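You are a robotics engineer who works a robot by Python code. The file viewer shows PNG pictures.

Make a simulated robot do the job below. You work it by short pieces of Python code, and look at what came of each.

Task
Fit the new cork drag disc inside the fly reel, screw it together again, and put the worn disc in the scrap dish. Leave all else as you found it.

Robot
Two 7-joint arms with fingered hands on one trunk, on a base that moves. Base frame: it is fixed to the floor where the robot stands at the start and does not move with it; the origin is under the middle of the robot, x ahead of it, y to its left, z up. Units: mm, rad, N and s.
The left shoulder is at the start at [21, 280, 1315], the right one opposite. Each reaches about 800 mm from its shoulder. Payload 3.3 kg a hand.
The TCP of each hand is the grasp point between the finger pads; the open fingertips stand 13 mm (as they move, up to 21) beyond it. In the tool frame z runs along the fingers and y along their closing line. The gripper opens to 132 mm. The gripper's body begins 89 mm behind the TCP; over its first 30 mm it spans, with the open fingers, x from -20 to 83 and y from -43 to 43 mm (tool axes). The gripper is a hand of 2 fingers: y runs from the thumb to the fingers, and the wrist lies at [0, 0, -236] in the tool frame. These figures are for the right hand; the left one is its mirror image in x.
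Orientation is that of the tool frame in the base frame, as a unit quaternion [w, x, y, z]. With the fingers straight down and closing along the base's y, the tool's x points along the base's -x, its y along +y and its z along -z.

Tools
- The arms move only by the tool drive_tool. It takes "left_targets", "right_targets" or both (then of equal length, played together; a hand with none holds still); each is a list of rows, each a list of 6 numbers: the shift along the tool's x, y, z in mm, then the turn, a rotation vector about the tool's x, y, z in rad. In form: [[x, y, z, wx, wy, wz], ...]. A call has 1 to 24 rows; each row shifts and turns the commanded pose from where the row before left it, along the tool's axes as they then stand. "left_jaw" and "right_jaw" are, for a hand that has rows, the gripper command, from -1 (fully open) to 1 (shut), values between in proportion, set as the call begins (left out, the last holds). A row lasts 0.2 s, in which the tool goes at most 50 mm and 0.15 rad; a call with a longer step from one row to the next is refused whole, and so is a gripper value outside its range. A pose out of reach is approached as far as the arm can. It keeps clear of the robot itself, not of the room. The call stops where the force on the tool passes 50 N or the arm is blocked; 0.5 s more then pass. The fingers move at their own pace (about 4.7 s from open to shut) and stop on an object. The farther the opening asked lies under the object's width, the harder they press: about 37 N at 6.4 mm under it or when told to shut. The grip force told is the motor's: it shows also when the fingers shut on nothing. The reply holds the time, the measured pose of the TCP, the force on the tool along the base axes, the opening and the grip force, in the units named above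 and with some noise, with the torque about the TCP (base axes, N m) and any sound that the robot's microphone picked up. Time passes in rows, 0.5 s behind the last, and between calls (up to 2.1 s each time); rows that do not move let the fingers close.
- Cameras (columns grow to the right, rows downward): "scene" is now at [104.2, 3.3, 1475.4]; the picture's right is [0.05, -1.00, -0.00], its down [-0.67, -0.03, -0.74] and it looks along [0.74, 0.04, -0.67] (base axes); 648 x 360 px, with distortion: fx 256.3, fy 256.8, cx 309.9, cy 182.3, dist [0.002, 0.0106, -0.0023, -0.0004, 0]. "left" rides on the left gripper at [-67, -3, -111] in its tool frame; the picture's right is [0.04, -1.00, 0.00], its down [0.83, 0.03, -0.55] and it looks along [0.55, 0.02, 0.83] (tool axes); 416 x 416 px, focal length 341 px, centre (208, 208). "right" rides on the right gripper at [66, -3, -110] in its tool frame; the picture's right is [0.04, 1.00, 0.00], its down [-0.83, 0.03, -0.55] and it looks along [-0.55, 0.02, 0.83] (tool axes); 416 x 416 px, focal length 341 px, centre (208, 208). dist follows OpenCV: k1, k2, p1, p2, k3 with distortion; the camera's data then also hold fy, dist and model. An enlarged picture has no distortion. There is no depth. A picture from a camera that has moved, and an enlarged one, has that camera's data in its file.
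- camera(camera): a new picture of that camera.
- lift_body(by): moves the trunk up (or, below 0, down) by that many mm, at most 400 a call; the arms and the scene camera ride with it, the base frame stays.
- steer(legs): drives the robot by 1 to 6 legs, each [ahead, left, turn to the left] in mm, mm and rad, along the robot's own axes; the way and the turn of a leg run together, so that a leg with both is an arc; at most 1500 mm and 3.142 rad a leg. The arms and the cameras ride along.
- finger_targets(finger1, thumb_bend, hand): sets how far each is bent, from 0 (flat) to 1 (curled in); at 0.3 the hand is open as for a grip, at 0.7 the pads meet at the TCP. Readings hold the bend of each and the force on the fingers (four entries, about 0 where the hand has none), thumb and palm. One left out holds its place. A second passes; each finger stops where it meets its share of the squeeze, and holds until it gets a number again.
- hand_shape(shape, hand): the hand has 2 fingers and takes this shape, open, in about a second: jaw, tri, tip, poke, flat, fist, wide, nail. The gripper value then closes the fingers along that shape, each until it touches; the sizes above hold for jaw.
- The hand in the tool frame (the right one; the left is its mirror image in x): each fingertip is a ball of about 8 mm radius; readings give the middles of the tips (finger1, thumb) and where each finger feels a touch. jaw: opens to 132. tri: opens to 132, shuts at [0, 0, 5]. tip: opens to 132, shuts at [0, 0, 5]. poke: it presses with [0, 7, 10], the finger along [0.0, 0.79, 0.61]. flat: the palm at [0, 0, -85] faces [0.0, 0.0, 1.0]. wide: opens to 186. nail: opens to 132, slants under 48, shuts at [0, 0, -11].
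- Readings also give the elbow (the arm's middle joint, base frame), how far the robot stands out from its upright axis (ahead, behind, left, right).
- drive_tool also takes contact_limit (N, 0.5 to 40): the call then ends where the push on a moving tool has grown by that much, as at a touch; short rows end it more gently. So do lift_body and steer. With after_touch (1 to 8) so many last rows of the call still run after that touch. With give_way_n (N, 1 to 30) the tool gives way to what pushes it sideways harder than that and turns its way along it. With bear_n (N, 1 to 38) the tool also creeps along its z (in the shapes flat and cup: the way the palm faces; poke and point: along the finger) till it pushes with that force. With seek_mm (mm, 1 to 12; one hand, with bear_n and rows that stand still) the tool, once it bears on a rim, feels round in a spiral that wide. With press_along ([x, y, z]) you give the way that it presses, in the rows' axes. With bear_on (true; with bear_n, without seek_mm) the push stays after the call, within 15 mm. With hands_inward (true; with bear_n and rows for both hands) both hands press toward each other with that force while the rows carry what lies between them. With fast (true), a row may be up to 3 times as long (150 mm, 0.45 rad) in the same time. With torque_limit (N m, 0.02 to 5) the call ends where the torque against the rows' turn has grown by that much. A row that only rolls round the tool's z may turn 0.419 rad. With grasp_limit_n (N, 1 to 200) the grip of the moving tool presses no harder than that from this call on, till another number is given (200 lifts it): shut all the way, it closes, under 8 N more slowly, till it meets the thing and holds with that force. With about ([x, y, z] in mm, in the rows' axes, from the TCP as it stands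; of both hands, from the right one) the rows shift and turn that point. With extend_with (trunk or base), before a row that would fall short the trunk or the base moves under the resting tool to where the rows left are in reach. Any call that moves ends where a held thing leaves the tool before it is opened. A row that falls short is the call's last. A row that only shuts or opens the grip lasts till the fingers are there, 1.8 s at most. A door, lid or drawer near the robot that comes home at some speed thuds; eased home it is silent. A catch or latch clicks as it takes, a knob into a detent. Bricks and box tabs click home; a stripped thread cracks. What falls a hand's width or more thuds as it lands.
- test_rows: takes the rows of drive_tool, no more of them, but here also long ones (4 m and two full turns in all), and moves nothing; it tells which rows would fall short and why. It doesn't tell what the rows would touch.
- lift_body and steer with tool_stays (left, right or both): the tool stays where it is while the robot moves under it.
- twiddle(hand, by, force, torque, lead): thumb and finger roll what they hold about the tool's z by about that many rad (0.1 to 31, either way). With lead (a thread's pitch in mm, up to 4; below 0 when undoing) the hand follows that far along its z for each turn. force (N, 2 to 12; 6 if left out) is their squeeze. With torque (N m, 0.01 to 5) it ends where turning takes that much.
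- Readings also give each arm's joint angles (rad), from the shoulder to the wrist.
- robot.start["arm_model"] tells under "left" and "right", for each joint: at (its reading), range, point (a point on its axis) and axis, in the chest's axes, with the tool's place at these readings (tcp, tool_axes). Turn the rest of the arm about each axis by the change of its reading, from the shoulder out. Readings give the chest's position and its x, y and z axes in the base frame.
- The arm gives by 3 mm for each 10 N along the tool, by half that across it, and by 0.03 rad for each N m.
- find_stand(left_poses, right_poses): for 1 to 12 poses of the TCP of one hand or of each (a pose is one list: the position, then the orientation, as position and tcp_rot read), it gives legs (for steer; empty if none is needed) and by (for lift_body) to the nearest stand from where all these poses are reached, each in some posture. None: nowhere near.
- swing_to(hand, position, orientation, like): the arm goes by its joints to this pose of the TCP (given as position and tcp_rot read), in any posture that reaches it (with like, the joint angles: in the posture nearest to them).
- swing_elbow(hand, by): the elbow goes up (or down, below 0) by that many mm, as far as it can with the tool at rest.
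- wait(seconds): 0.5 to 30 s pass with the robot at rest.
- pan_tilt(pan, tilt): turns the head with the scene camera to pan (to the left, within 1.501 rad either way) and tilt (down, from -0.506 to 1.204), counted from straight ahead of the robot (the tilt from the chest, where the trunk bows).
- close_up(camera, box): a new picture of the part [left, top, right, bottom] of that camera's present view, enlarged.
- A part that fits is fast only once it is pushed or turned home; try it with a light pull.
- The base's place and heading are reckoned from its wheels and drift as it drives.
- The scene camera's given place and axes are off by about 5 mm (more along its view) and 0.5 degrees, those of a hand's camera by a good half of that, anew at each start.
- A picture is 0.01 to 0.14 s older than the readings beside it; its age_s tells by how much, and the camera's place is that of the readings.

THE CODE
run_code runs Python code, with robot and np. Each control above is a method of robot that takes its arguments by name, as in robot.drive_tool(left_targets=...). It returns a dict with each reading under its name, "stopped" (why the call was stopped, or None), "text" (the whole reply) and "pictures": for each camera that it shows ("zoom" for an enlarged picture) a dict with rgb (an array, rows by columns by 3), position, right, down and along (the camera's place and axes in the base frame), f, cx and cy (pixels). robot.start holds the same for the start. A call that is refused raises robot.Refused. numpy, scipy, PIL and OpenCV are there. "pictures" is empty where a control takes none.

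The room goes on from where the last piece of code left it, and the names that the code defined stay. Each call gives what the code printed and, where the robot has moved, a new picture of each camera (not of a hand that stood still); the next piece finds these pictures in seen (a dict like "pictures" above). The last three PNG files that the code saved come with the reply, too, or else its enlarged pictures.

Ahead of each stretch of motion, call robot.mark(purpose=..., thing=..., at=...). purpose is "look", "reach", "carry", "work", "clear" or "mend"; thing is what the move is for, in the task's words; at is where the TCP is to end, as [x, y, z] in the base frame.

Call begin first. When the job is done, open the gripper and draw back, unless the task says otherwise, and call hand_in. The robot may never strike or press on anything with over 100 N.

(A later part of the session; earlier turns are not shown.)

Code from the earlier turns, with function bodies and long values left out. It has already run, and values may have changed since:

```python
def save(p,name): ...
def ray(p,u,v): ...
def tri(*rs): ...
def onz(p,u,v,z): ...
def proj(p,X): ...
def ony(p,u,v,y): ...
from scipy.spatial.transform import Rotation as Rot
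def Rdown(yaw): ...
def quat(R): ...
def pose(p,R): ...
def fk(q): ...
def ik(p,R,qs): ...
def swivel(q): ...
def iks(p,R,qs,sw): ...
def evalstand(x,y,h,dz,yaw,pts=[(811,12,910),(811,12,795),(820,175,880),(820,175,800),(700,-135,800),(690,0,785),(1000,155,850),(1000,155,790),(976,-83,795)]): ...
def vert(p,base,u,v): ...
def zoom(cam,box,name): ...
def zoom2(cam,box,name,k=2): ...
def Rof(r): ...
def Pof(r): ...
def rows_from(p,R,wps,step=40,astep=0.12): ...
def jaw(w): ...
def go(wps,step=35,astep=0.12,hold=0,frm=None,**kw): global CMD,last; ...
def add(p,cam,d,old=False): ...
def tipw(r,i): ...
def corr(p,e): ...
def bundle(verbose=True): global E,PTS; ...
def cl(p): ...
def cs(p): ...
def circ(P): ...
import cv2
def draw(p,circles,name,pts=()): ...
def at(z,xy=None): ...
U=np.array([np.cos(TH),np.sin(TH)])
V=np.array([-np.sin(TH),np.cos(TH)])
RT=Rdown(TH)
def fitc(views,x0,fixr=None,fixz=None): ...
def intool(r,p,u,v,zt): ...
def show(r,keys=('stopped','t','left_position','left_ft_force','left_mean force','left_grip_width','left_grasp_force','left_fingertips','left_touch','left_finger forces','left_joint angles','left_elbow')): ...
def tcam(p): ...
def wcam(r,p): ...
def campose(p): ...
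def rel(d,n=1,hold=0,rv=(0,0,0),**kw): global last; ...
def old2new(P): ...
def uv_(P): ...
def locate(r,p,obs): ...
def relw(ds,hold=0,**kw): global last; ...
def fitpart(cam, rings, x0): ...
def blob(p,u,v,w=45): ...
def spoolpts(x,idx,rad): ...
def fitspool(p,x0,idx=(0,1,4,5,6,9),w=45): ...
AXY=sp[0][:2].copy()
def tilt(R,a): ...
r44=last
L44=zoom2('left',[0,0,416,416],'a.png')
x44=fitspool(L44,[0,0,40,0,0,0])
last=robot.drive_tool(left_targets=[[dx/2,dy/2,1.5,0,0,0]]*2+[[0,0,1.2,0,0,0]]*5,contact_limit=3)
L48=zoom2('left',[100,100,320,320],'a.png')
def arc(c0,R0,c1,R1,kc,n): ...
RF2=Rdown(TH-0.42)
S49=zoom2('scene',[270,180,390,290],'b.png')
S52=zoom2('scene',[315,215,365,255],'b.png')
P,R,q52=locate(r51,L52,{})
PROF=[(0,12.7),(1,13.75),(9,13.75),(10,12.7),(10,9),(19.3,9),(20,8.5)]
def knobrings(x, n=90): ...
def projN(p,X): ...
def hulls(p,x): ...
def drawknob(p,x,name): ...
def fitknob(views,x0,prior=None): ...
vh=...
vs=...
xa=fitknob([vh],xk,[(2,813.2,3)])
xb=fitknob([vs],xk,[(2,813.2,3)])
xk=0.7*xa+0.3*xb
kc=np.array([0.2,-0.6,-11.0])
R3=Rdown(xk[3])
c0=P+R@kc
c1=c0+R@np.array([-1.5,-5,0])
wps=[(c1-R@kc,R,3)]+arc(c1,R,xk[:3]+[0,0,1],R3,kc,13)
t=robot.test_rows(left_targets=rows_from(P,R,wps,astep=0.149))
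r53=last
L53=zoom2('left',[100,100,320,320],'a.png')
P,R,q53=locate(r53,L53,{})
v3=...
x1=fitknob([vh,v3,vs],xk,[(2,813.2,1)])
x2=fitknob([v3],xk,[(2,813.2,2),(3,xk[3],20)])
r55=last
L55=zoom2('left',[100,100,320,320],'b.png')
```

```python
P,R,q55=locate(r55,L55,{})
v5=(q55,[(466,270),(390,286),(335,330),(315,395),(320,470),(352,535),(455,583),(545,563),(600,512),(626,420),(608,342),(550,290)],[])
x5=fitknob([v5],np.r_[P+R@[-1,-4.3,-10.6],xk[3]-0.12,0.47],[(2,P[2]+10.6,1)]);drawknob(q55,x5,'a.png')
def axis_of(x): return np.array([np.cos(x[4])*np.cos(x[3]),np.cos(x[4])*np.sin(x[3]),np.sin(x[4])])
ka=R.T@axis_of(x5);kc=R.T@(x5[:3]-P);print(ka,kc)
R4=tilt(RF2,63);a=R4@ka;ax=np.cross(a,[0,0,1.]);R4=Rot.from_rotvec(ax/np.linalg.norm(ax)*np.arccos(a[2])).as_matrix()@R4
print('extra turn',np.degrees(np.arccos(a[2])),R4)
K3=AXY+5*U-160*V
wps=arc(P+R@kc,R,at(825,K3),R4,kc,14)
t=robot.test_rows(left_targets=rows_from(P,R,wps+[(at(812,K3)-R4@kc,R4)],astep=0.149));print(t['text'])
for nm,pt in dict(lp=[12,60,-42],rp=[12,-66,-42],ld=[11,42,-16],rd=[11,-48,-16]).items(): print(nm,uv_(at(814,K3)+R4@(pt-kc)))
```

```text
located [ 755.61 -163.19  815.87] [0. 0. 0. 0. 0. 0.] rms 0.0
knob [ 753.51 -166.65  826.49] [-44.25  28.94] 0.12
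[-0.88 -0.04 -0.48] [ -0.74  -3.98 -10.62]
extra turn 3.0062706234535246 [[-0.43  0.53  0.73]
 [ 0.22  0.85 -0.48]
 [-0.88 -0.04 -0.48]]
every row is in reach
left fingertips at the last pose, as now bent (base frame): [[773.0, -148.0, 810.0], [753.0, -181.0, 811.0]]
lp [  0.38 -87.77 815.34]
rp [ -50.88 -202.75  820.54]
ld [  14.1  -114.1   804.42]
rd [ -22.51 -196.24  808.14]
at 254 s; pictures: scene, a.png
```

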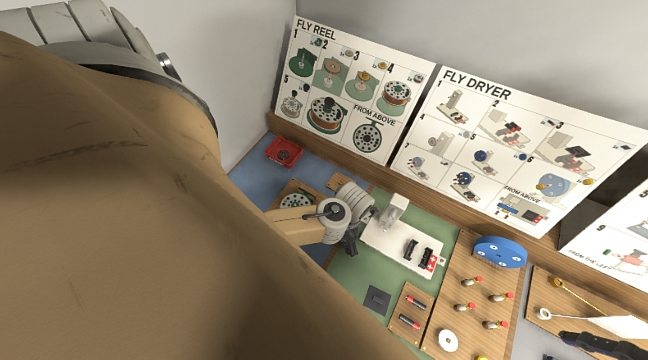

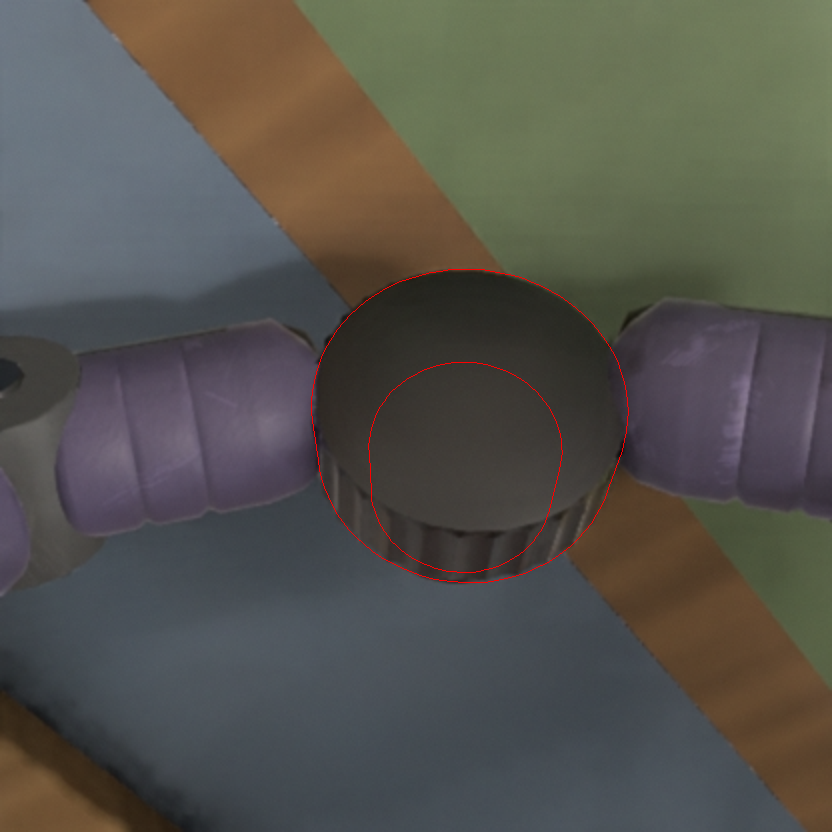

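```python
robot.mark(purpose='mend',thing='fly reel knob',at=(at(814,K3)-R4@kc).tolist())
go(wps,astep=0.149,frm=(P,R))
if last['stopped'] is None: relw([((0,0,-7),3),((0,0,-6),6)],contact_limit=2)
r56=last;L56=zoom2('left',[100,100,320,320],'a.png');S56=zoom2('scene',[315,215,365,255],'b.png')
```

```text
t: 256.9 | position: [773.5, -165.7, 820.2] | ft_force: [0.6, 0.0, -0.2] | grip_width: 19.0 | grasp_force: 5.1 | fingertips: [[-0.2, 16.0, -9.6], [-0.3, -24.1, -11.1]] | touch: [[1.2, 10.5, -10.8], [-0.1, -17.4, -12.4]] | finger forces: [5.5, 0.0, 0.0, 0.0, 5.6, 0.0] | joint angles: [-0.464, -0.11, -0.096, 1.281, 0.045, 0.246, 1.492] | elbow: [462.0, 61.8, 1135.6] []
  tool z [ 737. -472. -484.] yaw -0.475
stopped: stopped in row 7 (left hand): the force on the tool changed by as much as was asked; the commanded pose now lies on the row's line, as far along as the tool got | t: 258.8 | position: [773.1, -167.6, 809.4] | ft_force: [0.5, -0.1, 0.3] | grip_width: 19.0 | grasp_force: 4.9 | fingertips: [[-0.2, 16.0, -9.6], [-0.2, -22.8, -11.0]] | touch: [[0.7, 9.5, -11.2], [0.1, -16.4, -11.6]] | finger forces: [6.0, 0.2, 0.1, 0.1, 6.1, 0.0] | joint angles: [-0.442, -0.11, -0.091, 1.223, 0.044, 0.278, 1.494] | elbow: [465.3, 57.5, 1133.6] []
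  tool z [ 734. -474. -485.] yaw -0.476
at 259 s; pictures: scene, left, a.png, b.png
```

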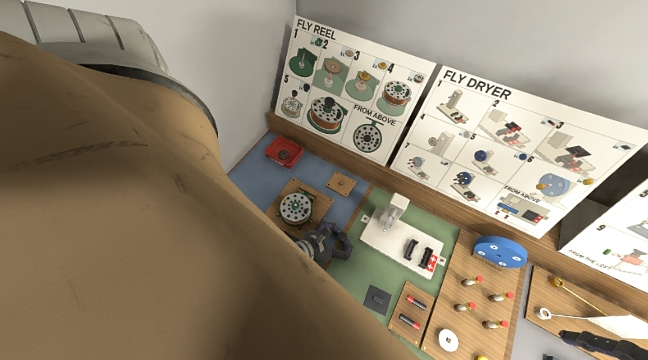

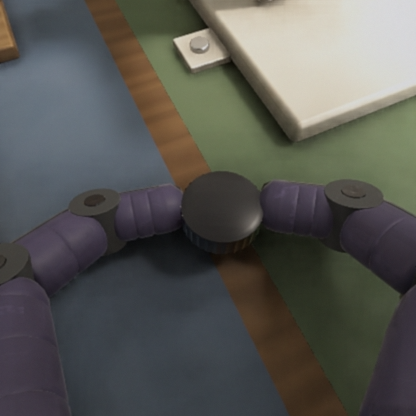

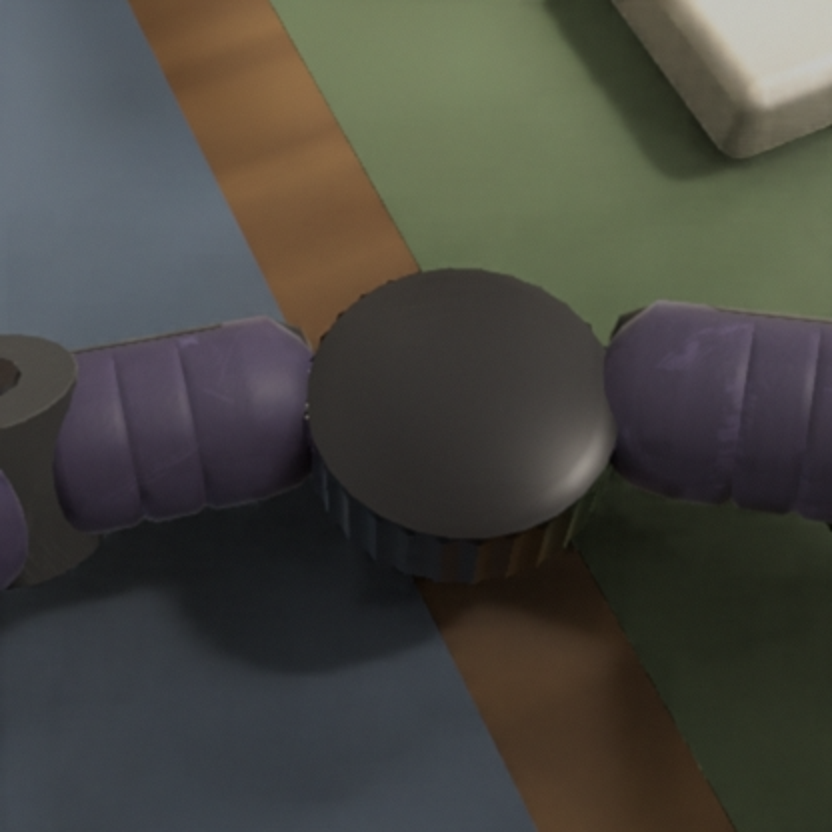

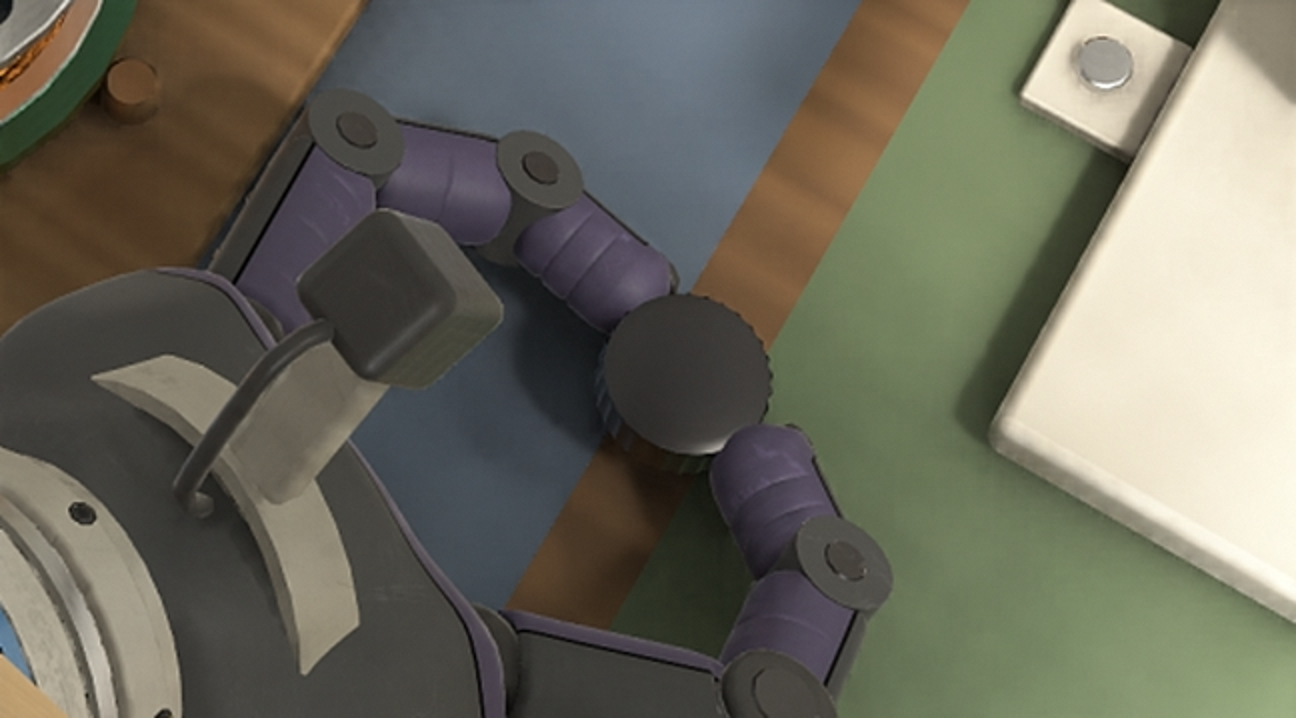

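```python
rel((0,0,0),2,left_jaw=jaw(45))
r57=last;L57=zoom2('left',[100,100,320,320],'a.png');S57=zoom2('scene',[315,215,365,255],'b.png')
P,R,q57=locate(r57,L57,{})
KX=(P+R@kc)[:2];print(KX)
k0=np.array([0,0,-11.])
robot.mark(purpose='mend',thing='fly reel knob',at=at(818,KX).tolist())
go(arc(P+R@k0,R,at(849,KX),RT,k0,11),astep=0.149,frm=(P,R))
last=robot.hand_shape(shape='tip',hand='left')
rel((0,0,10),3,left_jaw=jaw(38))
r58=last;L58=zoom2('left',[70,70,350,350],'c.png')
```

```text
t: 259.9 | position: [773.2, -167.5, 809.2] | ft_force: [0.2, 0.9, 0.6] | mean force: [-0.28, 0.16, 0.58] | grip_width: 47.4 | grasp_force: 0.1 | fingertips: [[-0.2, 31.0, -10.5], [0.0, -31.1, -10.6]] | finger forces: [0.1, 0.0, 0.0, 0.0, 0.0, 0.0] | joint angles: [-0.44, -0.11, -0.091, 1.222, 0.044, 0.279, 1.494] | elbow: [465.1, 56.4, 1132.6] []
  tool z [ 733. -477. -485.] yaw -0.477
located [ 773.3  -166.99  810.07] [0. 0. 0. 0. 0. 0.] rms 0.0
[ 763.73 -165.5 ]
t: 262.6 | position: [764.6, -164.0, 839.7] | ft_force: [0.1, -0.1, 0.7] | grip_width: 47.0 | grasp_force: 0.1 | fingertips: [[-1.3, 30.2, -11.2], [0.0, -31.1, -10.6]] | finger forces: [0.0, 0.0, 0.1, 0.1, 0.1, 0.1] | joint angles: [0.007, -0.058, -0.445, 1.506, 0.922, -1.506, 1.466] | elbow: [577.4, 1.2, 1115.6] []
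  tool z [    4.    -0. -1000.] yaw -0.138
t: 264.6 | position: [763.8, -164.1, 828.1] | ft_force: [-0.1, -0.4, -0.2] | grip_width: 78.7 | grasp_force: 0.0 | fingertips: [[-0.3, 40.2, 5.0], [-0.2, -50.3, 4.5]] | finger forces: [0.0, 0.0, 0.0, 0.0, 0.0, 0.0] | joint angles: [-0.002, -0.101, -0.375, 1.459, 0.874, -1.445, 1.445] | elbow: [569.6, -5.8, 1114.8] []
  tool z [    2.    -0. -1000.] yaw -0.138
at 265 s; pictures: scene, left, a.png, b.png, c.png
```

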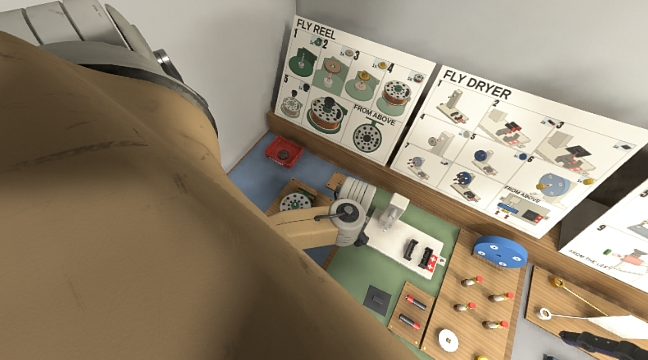

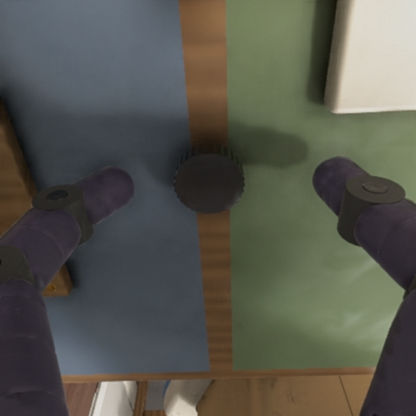

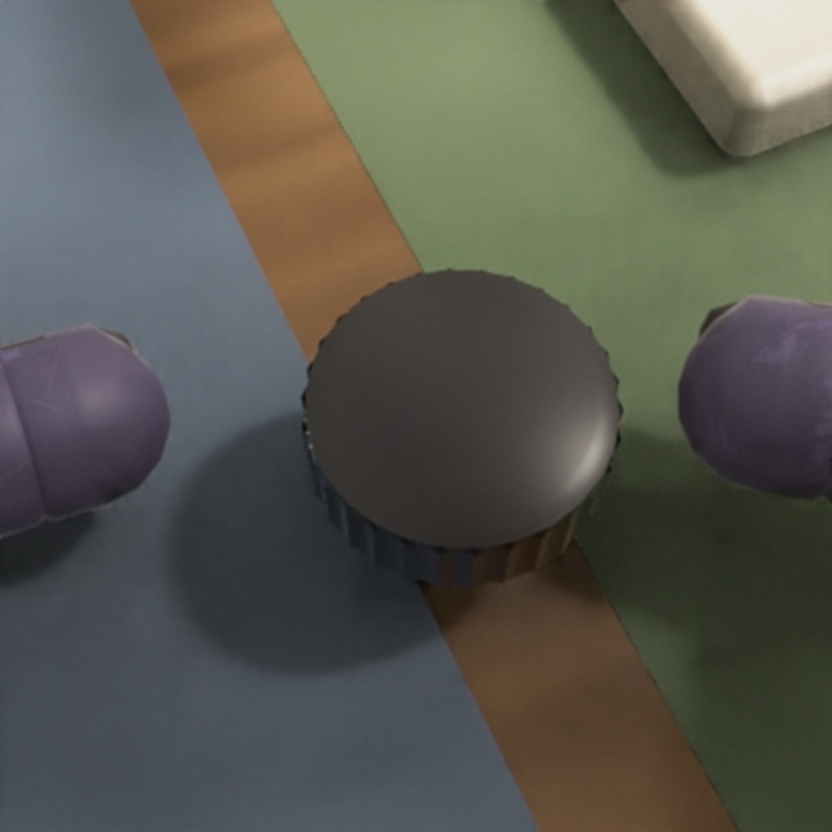

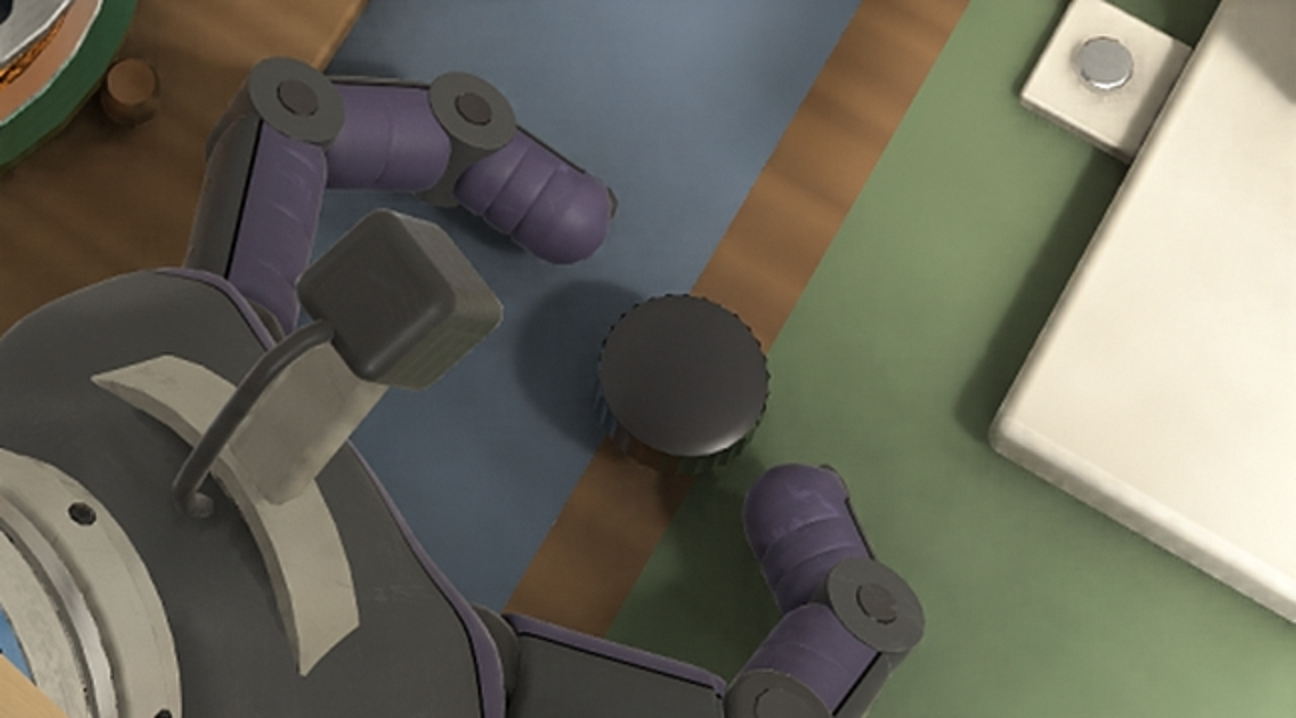

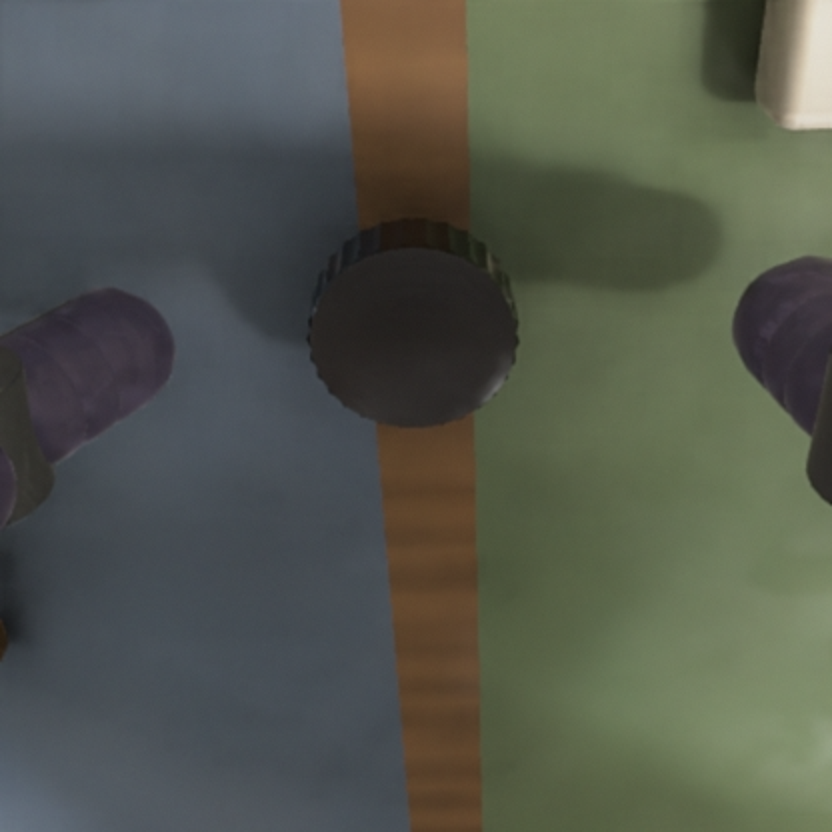

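```python
P,R,q58=locate(r58,L58,{})
pts=[(308,337),(520,333),(414,428),(414,248)]
k=fitc([(q58,pts)],[763,-165,818,13.75],fixz=817.9);print(k,fitc([(q58,pts),(q57,[(302,412),(622,412),(462,269),(465,548)])],[763,-165,818,13.75]),fitc([(q58,pts),(cs(S57),[(598,375),(770,375),(684,293),(686,456)])],[763,-165,818,13.75]))
dd=R.T@(at(818.4,k[0])-P)+[0.7,0.3,0];print(dd)
rel(dd,4,hold=2)
r59=last;L59=zoom2('left',[100,80,320,300],'a.png')
```

```text
located [ 763.73 -163.79  828.07] [0. 0. 0. 0. 0. 0.] rms 0.0
(array([ 763.12, -162.81,  817.51,   13.83]), 0.18) (array([ 764.28, -163.94,  820.66,   13.63]), 0.67) (array([ 762.98, -163.15,  817.71,   13.87]), 0.3)
[1.45 1.18 9.67]
t: 266.7 | position: [762.6, -162.2, 819.7] | ft_force: [-0.1, -1.6, -0.3] | mean force: [0.18, -0.25, -0.02] | grip_width: 38.5 | grasp_force: 0.0 | fingertips: [[-0.6, 26.0, 4.7], [0.4, -28.2, 4.8]] | finger forces: [0.0, 0.1, 0.0, 0.0, 0.1, 0.0] | joint angles: [-0.01, -0.131, -0.33, 1.428, 0.84, -1.398, 1.438] | elbow: [565.8, -12.8, 1118.1] []
  tool z [    4.    -0. -1000.] yaw -0.138
at 267 s; pictures: scene, left, a.png
```

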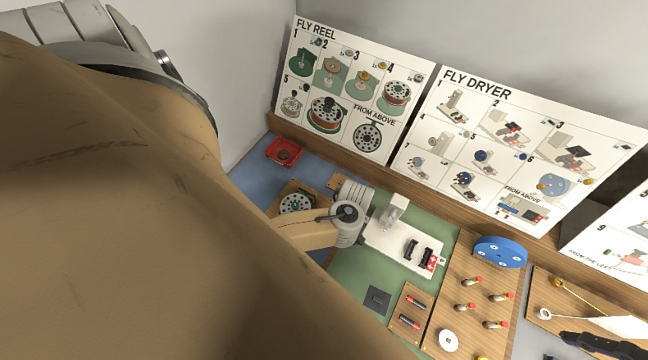

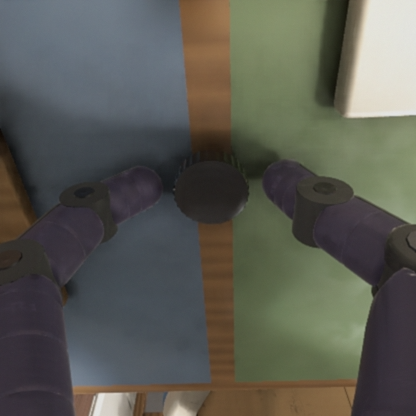

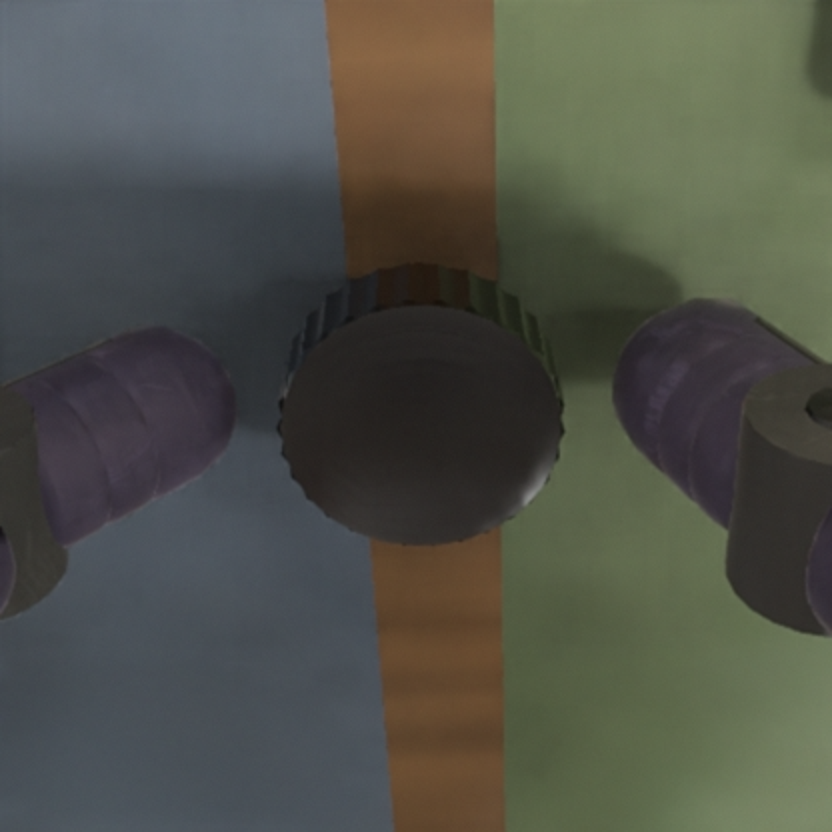

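```python
def knobtool(p,pts,z0,ring=None):
    cam=tcam(p)
    def rings(x):
        Rk=Rot.from_rotvec([x[3],x[4],0]).as_matrix();t=np.linspace(0,2*np.pi,180,endpoint=False)
        return [x[:3]+np.c_[r*np.cos(t),r*np.sin(t),np.full(180,h)]@Rk.T for h,r in PROF[:4]]
    def f(x):
        rs=rings(x);H=cv2.convexHull(projN(cam,np.vstack(rs)).astype(np.float32));H1=cv2.convexHull(projN(cam,rs[1]).astype(np.float32));s=128/cam['f']
        return np.array([cv2.pointPolygonTest(H,(float(u),float(v)),True)*s for u,v in pts]+[cv2.pointPolygonTest(H1,(float(u),float(v)),True)*s for u,v in (ring or [])]+[(x[2]-z0)*.5,x[3]*1,x[4]*1])
    x=np.array([0,0,z0,0,0.])
    for it in range(30):
        J=np.array([(f(x+d)-f(x-d))/(2*d.sum()) for d in np.diag([.05,.05,.05,.004,.004])]).T
        x=x-np.linalg.solve(J.T@J+np.diag([.02,.02,.02,1,1]),J.T@f(x))*0.7
    print('knob top in tool',x[:3],np.degrees(x[3:]),round(float(np.std(f(x))),2));return x
z0=(Pof(r59)[2]+campose(L59)[0][2])/2-818.8
k59=knobtool(L59,[(420,263),(345,283),(298,340),(278,425),(305,495),(420,546),(530,500),(566,415),(545,335),(495,281)],z0)
rel((0,0,0),5,left_jaw=1.0,grasp_limit_n=6)
L60=zoom2('left',[100,80,320,300],'a.png')
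robot.mark(purpose='carry',thing='fly reel knob',at=at(879).tolist())
if last['left_grasp_force']>3: rel((0,0,-12),3)
r61=last;L61=zoom2('left',[100,80,320,300],'b.png')
```

```text
knob top in tool [-1.52  0.05  0.44] [0.15 6.21] 0.14
t: 268.7 | position: [762.7, -162.3, 819.7] | ft_force: [0.3, -0.6, 0.0] | mean force: [0.02, -0.13, 0.21] | grip_width: 24.9 | grasp_force: 6.3 | fingertips: [[0.3, 19.1, 4.8], [0.0, -18.7, 3.2]] | touch: [[0.0, 13.4, 5.1], [1.7, -11.7, 4.1]] | finger forces: [4.9, 0.1, 0.0, 0.0, 4.7, 0.0] | joint angles: [-0.01, -0.131, -0.33, 1.428, 0.84, -1.398, 1.438] | elbow: [565.8, -12.8, 1118.1] []
  tool z [    4.    -0. -1000.] yaw -0.138
t: 269.8 | position: [761.8, -163.3, 831.5] | ft_force: [-0.9, 0.0, -0.1] | grip_width: 24.9 | grasp_force: 6.5 | fingertips: [[0.3, 19.1, 4.8], [0.0, -18.7, 3.2]] | touch: [[-0.3, 13.9, 5.0], [1.1, -12.8, 4.0]] | finger forces: [4.9, 0.0, 0.0, 0.0, 4.8, 0.1] | joint angles: [-0.005, -0.089, -0.4, 1.477, 0.897, -1.459, 1.447] | elbow: [571.3, -6.6, 1116.9] []
  tool z [    6.    -0. -1000.] yaw -0.138
at 270 s; pictures: scene, left, a.png, b.png
```

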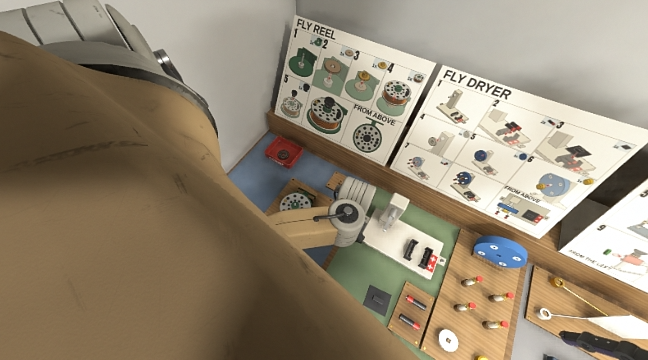

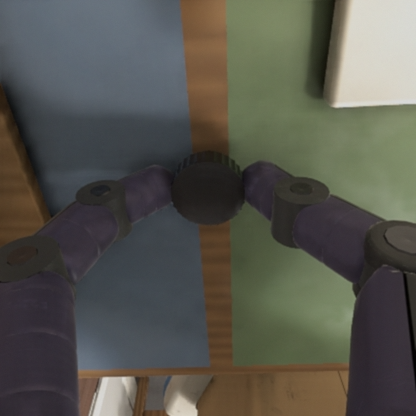

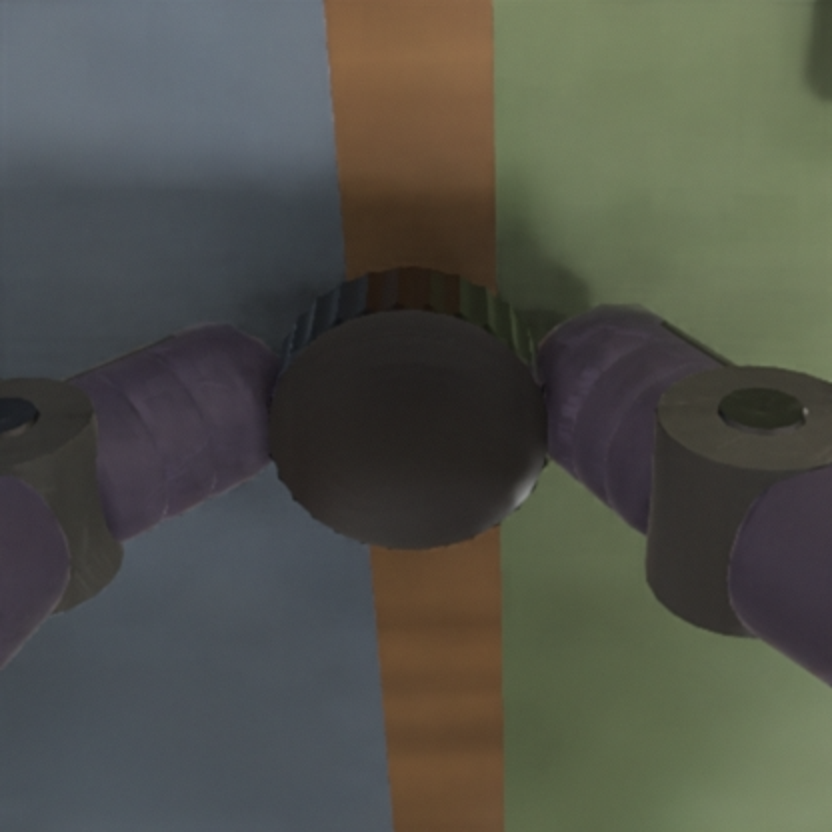

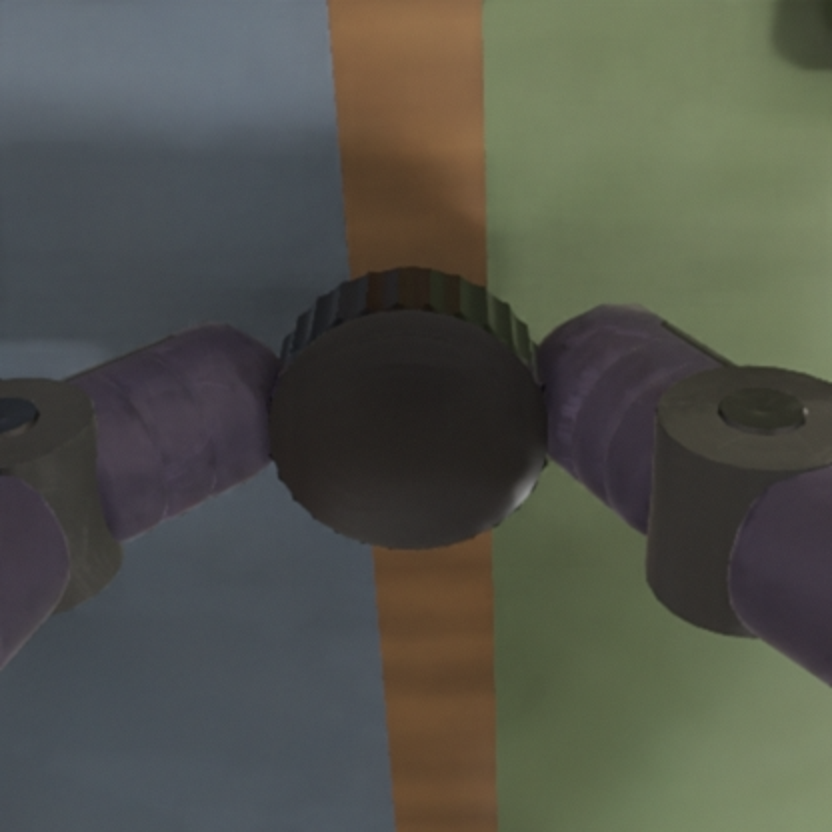

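```python
kk=fitc([(tcam(L61),[(410,310),(410,549),(300,505),(520,503),(320,337),(500,337)])],[0,0,1.3,13.75],fixz=1.3);print(kk)
kb=np.array([kk[0][0],kk[0][1],20.3])
P,R,q44=locate(r44,L44,dict(nl=(208,433),nr=(652,418)))
sc=P+R@x44[:3];st=onz(q44,423,334,862);print('spool',sc,'spindle',st,onz(cs(S49),421,156,862))
RW=Rdown(1.35);T=at(867.5,sc)-RW@kb;p0=Pof(last);d=(T-p0)[:2]
wps=[(at(868,p0[:2]+0.1*d),Rdown(0.15),13),(at(895,p0[:2]+0.5*d),Rdown(0.75),18),(at(896,p0[:2]+0.93*d),Rdown(1.28),16),(T,RW,5)]
rows=rows_from(p0,Rof(last),wps)
print(robot.test_rows(left_targets=rows_from(p0,Rof(last),[w[:2] for w in wps],step=60,astep=.4)+[[0,0,9,0,0,0]]+[[0,0,0,0,0,.4]]*13)['text'])
go(wps)
r62=last;L62=zoom2('left',[0,0,416,416],'a.png');L62z=zoom2('left',[100,80,320,300],'b.png');S62=zoom2('scene',[275,190,317,224],'c.png')
```

```text
(array([-0.1 ,  1.28,  1.3 , 13.72]), 0.04)
located [778.06  -4.2  883.47] [-0.02  1.03  0.5   0.33  0.08 -0.18] rms 0.56
spool [780.02  -4.91 844.21] spindle [779.64  -4.48 862.  ] [780.32  -5.39 862.  ]
every row is in reach
left fingertips at the last pose, as now bent (base frame): [[769.0, -20.0, 873.0], [794.0, 9.0, 874.0]]
t: 274.1 | position: [783.3, -4.4, 886.4] | ft_force: [-0.2, 0.6, 0.3] | grip_width: 24.8 | grasp_force: 5.8 | fingertips: [[0.3, 19.1, 4.8], [0.0, -18.7, 3.2]] | touch: [[-0.1, 13.9, 5.1], [0.9, -12.2, 3.4]] | finger forces: [4.9, 0.0, 0.1, 0.1, 4.8, 0.1] | joint angles: [-0.188, 0.255, -0.246, 1.892, 1.216, -1.785, 2.515] | elbow: [577.2, 109.9, 1124.1] []
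  tool z [  -10.    -3. -1000.] yaw 1.351
at 274 s; pictures: scene, left, a.png, b.png, c.png
```

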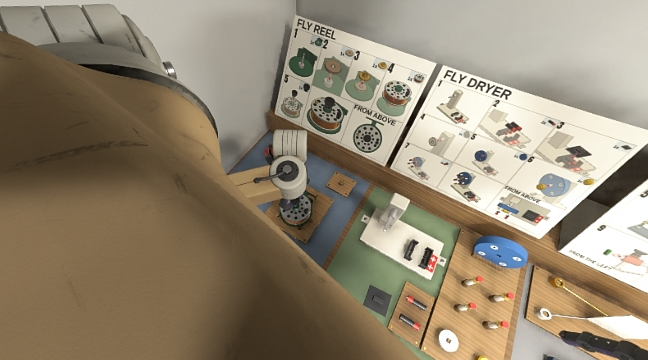

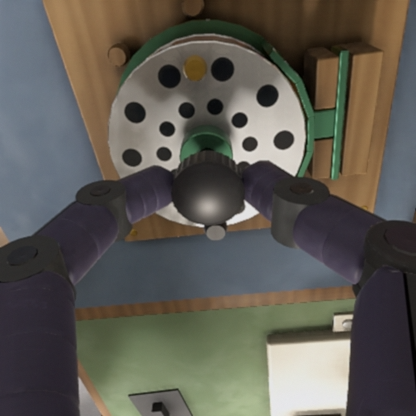

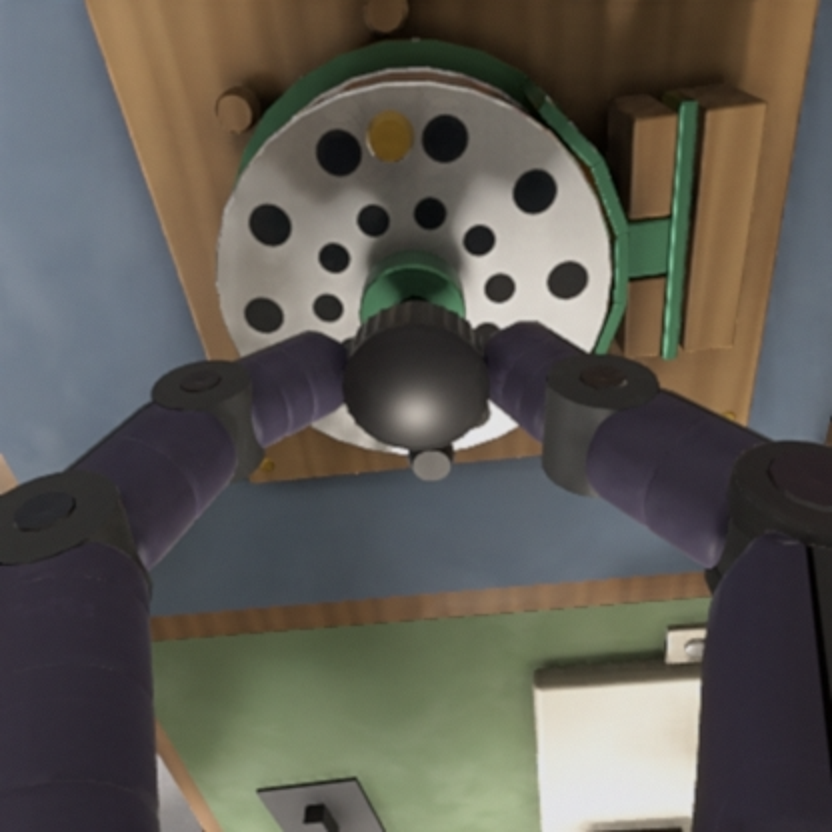

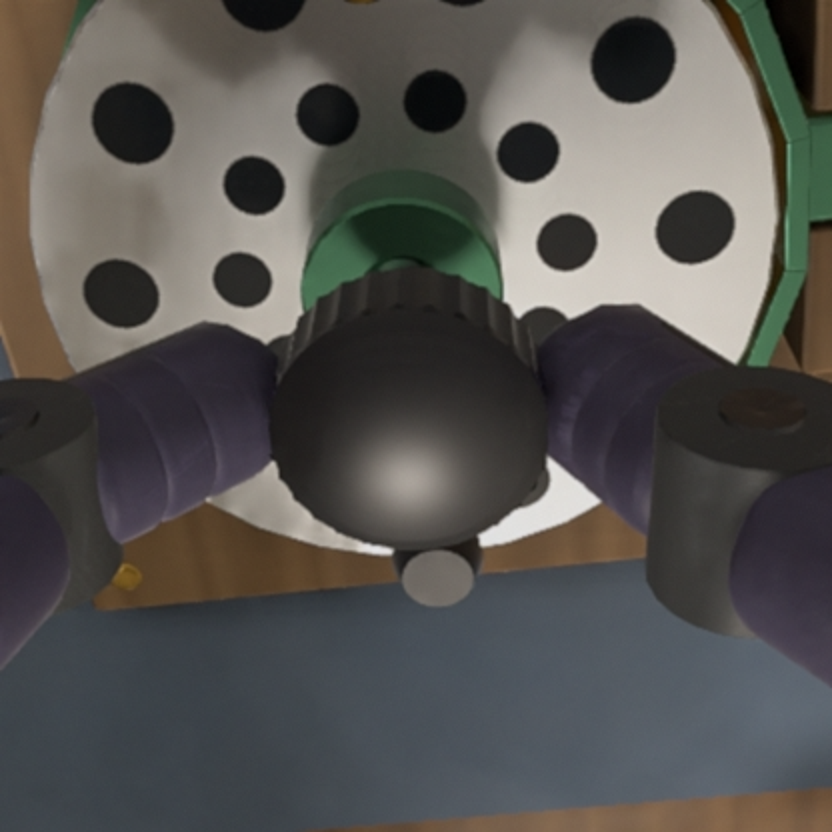

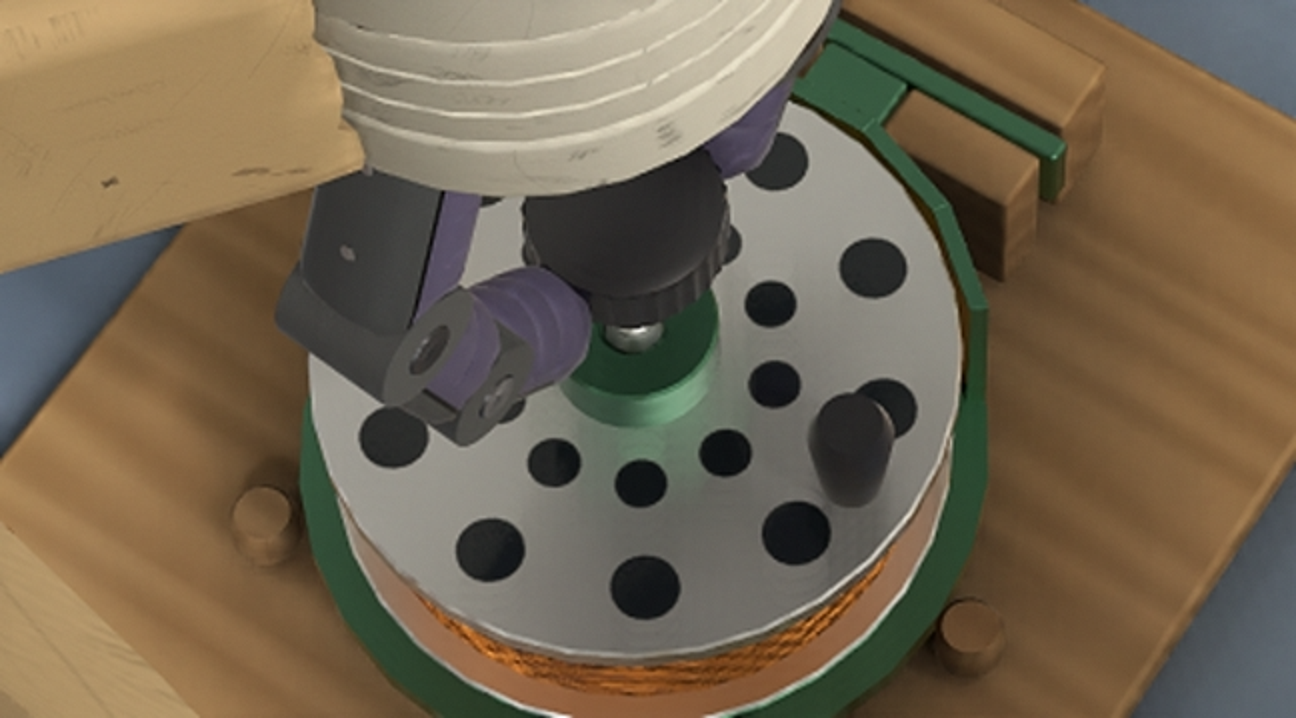

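```python
x62=fitspool(L62,[0,1,42,0,0,0.22],idx=(0,1,2,-1,-2,-3),w=34)
R=Rof(r62);P=sc-R@x62[:3];print('hand',P,Pof(r62),campose(L62)[0])
tip=np.array([779.9,-4.7,862]);print('spindle tip in tool',R.T@(tip-P),'knob',kb)
ring=P+R@[kb[0],kb[1],1.3];print('ring',ring)
hs=circ([onz(cs(S62),*uv,844.2) for uv in [(873,268),(796,533),(645,587),(490,550),(394,437)]]);print('spool in scene',hs)
ks=fitc([(cs(S62),[(522,225),(729,212),(632,298),(690,277),(575,281)])],[780,-4,885,13.75],fixz=ring[2],fixr=13.75);print('knob in scene',ks,ks[0][:2]-hs[0]+sc[:2])
```

```text
spool [-0.65  2.04 41.98] deg [ 0.55  0.4  13.21] 6 0.19
hand [782.3   -5.86 886.17] [783.3  -4.4 886.4] [783.53  -5.09 887.6 ]
spindle tip in tool [-0.74  2.36 24.19] knob [-0.1   1.28 20.3 ]
ring [781.05  -5.49 884.88]
spool in scene (array([780.19,  -5.02]), 36.02, 0.03)
knob in scene (array([782.3 ,  -4.34, 885.  ,  13.75]), 0.37) [782.13  -4.23]
at 274 s; pictures: none, as the robot has not moved
```

```python
rv=Rot.from_matrix(R.T@RW).as_rotvec();d0=R.T@np.array([-1.2,0.1,-3.0])
rows=[[float(a) for a in np.r_[d0/2,rv/2]]]*2+[[0,0,1.2,0,0,0]]*8
last=robot.drive_tool(left_targets=rows,contact_limit=2.5);show(last)
r63=last;L63=zoom2('left',[0,0,416,416],'a.png');L63z=zoom2('left',[100,80,320,300],'b.png');S63=zoom2('scene',[275,190,317,224],'c.png')
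x63=fitspool(L63,[0,1,Pof(last)[2]-844.2,0,0,0.22],idx=(0,1,2,-1,-2),w=36)
```

```text
stopped: stopped in row 8 (left hand): the force on the tool changed by as much as was asked; the commanded pose now lies on the row's line, as far along as the tool got | t: 276.3 | position: [781.6, -4.9, 879.0] | ft_force: [0.8, 0.9, 0.6] | grip_width: 24.2 | grasp_force: 6.9 | fingertips: [[-0.2, 18.8, 3.8], [-0.2, -19.3, 5.5]] | touch: [[-0.8, 14.2, 3.9], [1.3, -13.6, 4.7]] | finger forces: [5.4, 0.1, 0.0, 0.1, 6.1, 0.1] | joint angles: [-0.208, 0.187, -0.182, 1.876, 1.141, -1.724, 2.512] | elbow: [563.1, 99.0, 1122.5] []
  tool z [    0.     3. -1000.] yaw 1.35
spool [-1.03  0.66 34.45] deg [ 0.41  0.52 13.24] 5 0.12
at 276 s; pictures: scene, left, a.png, b.png, c.png
```

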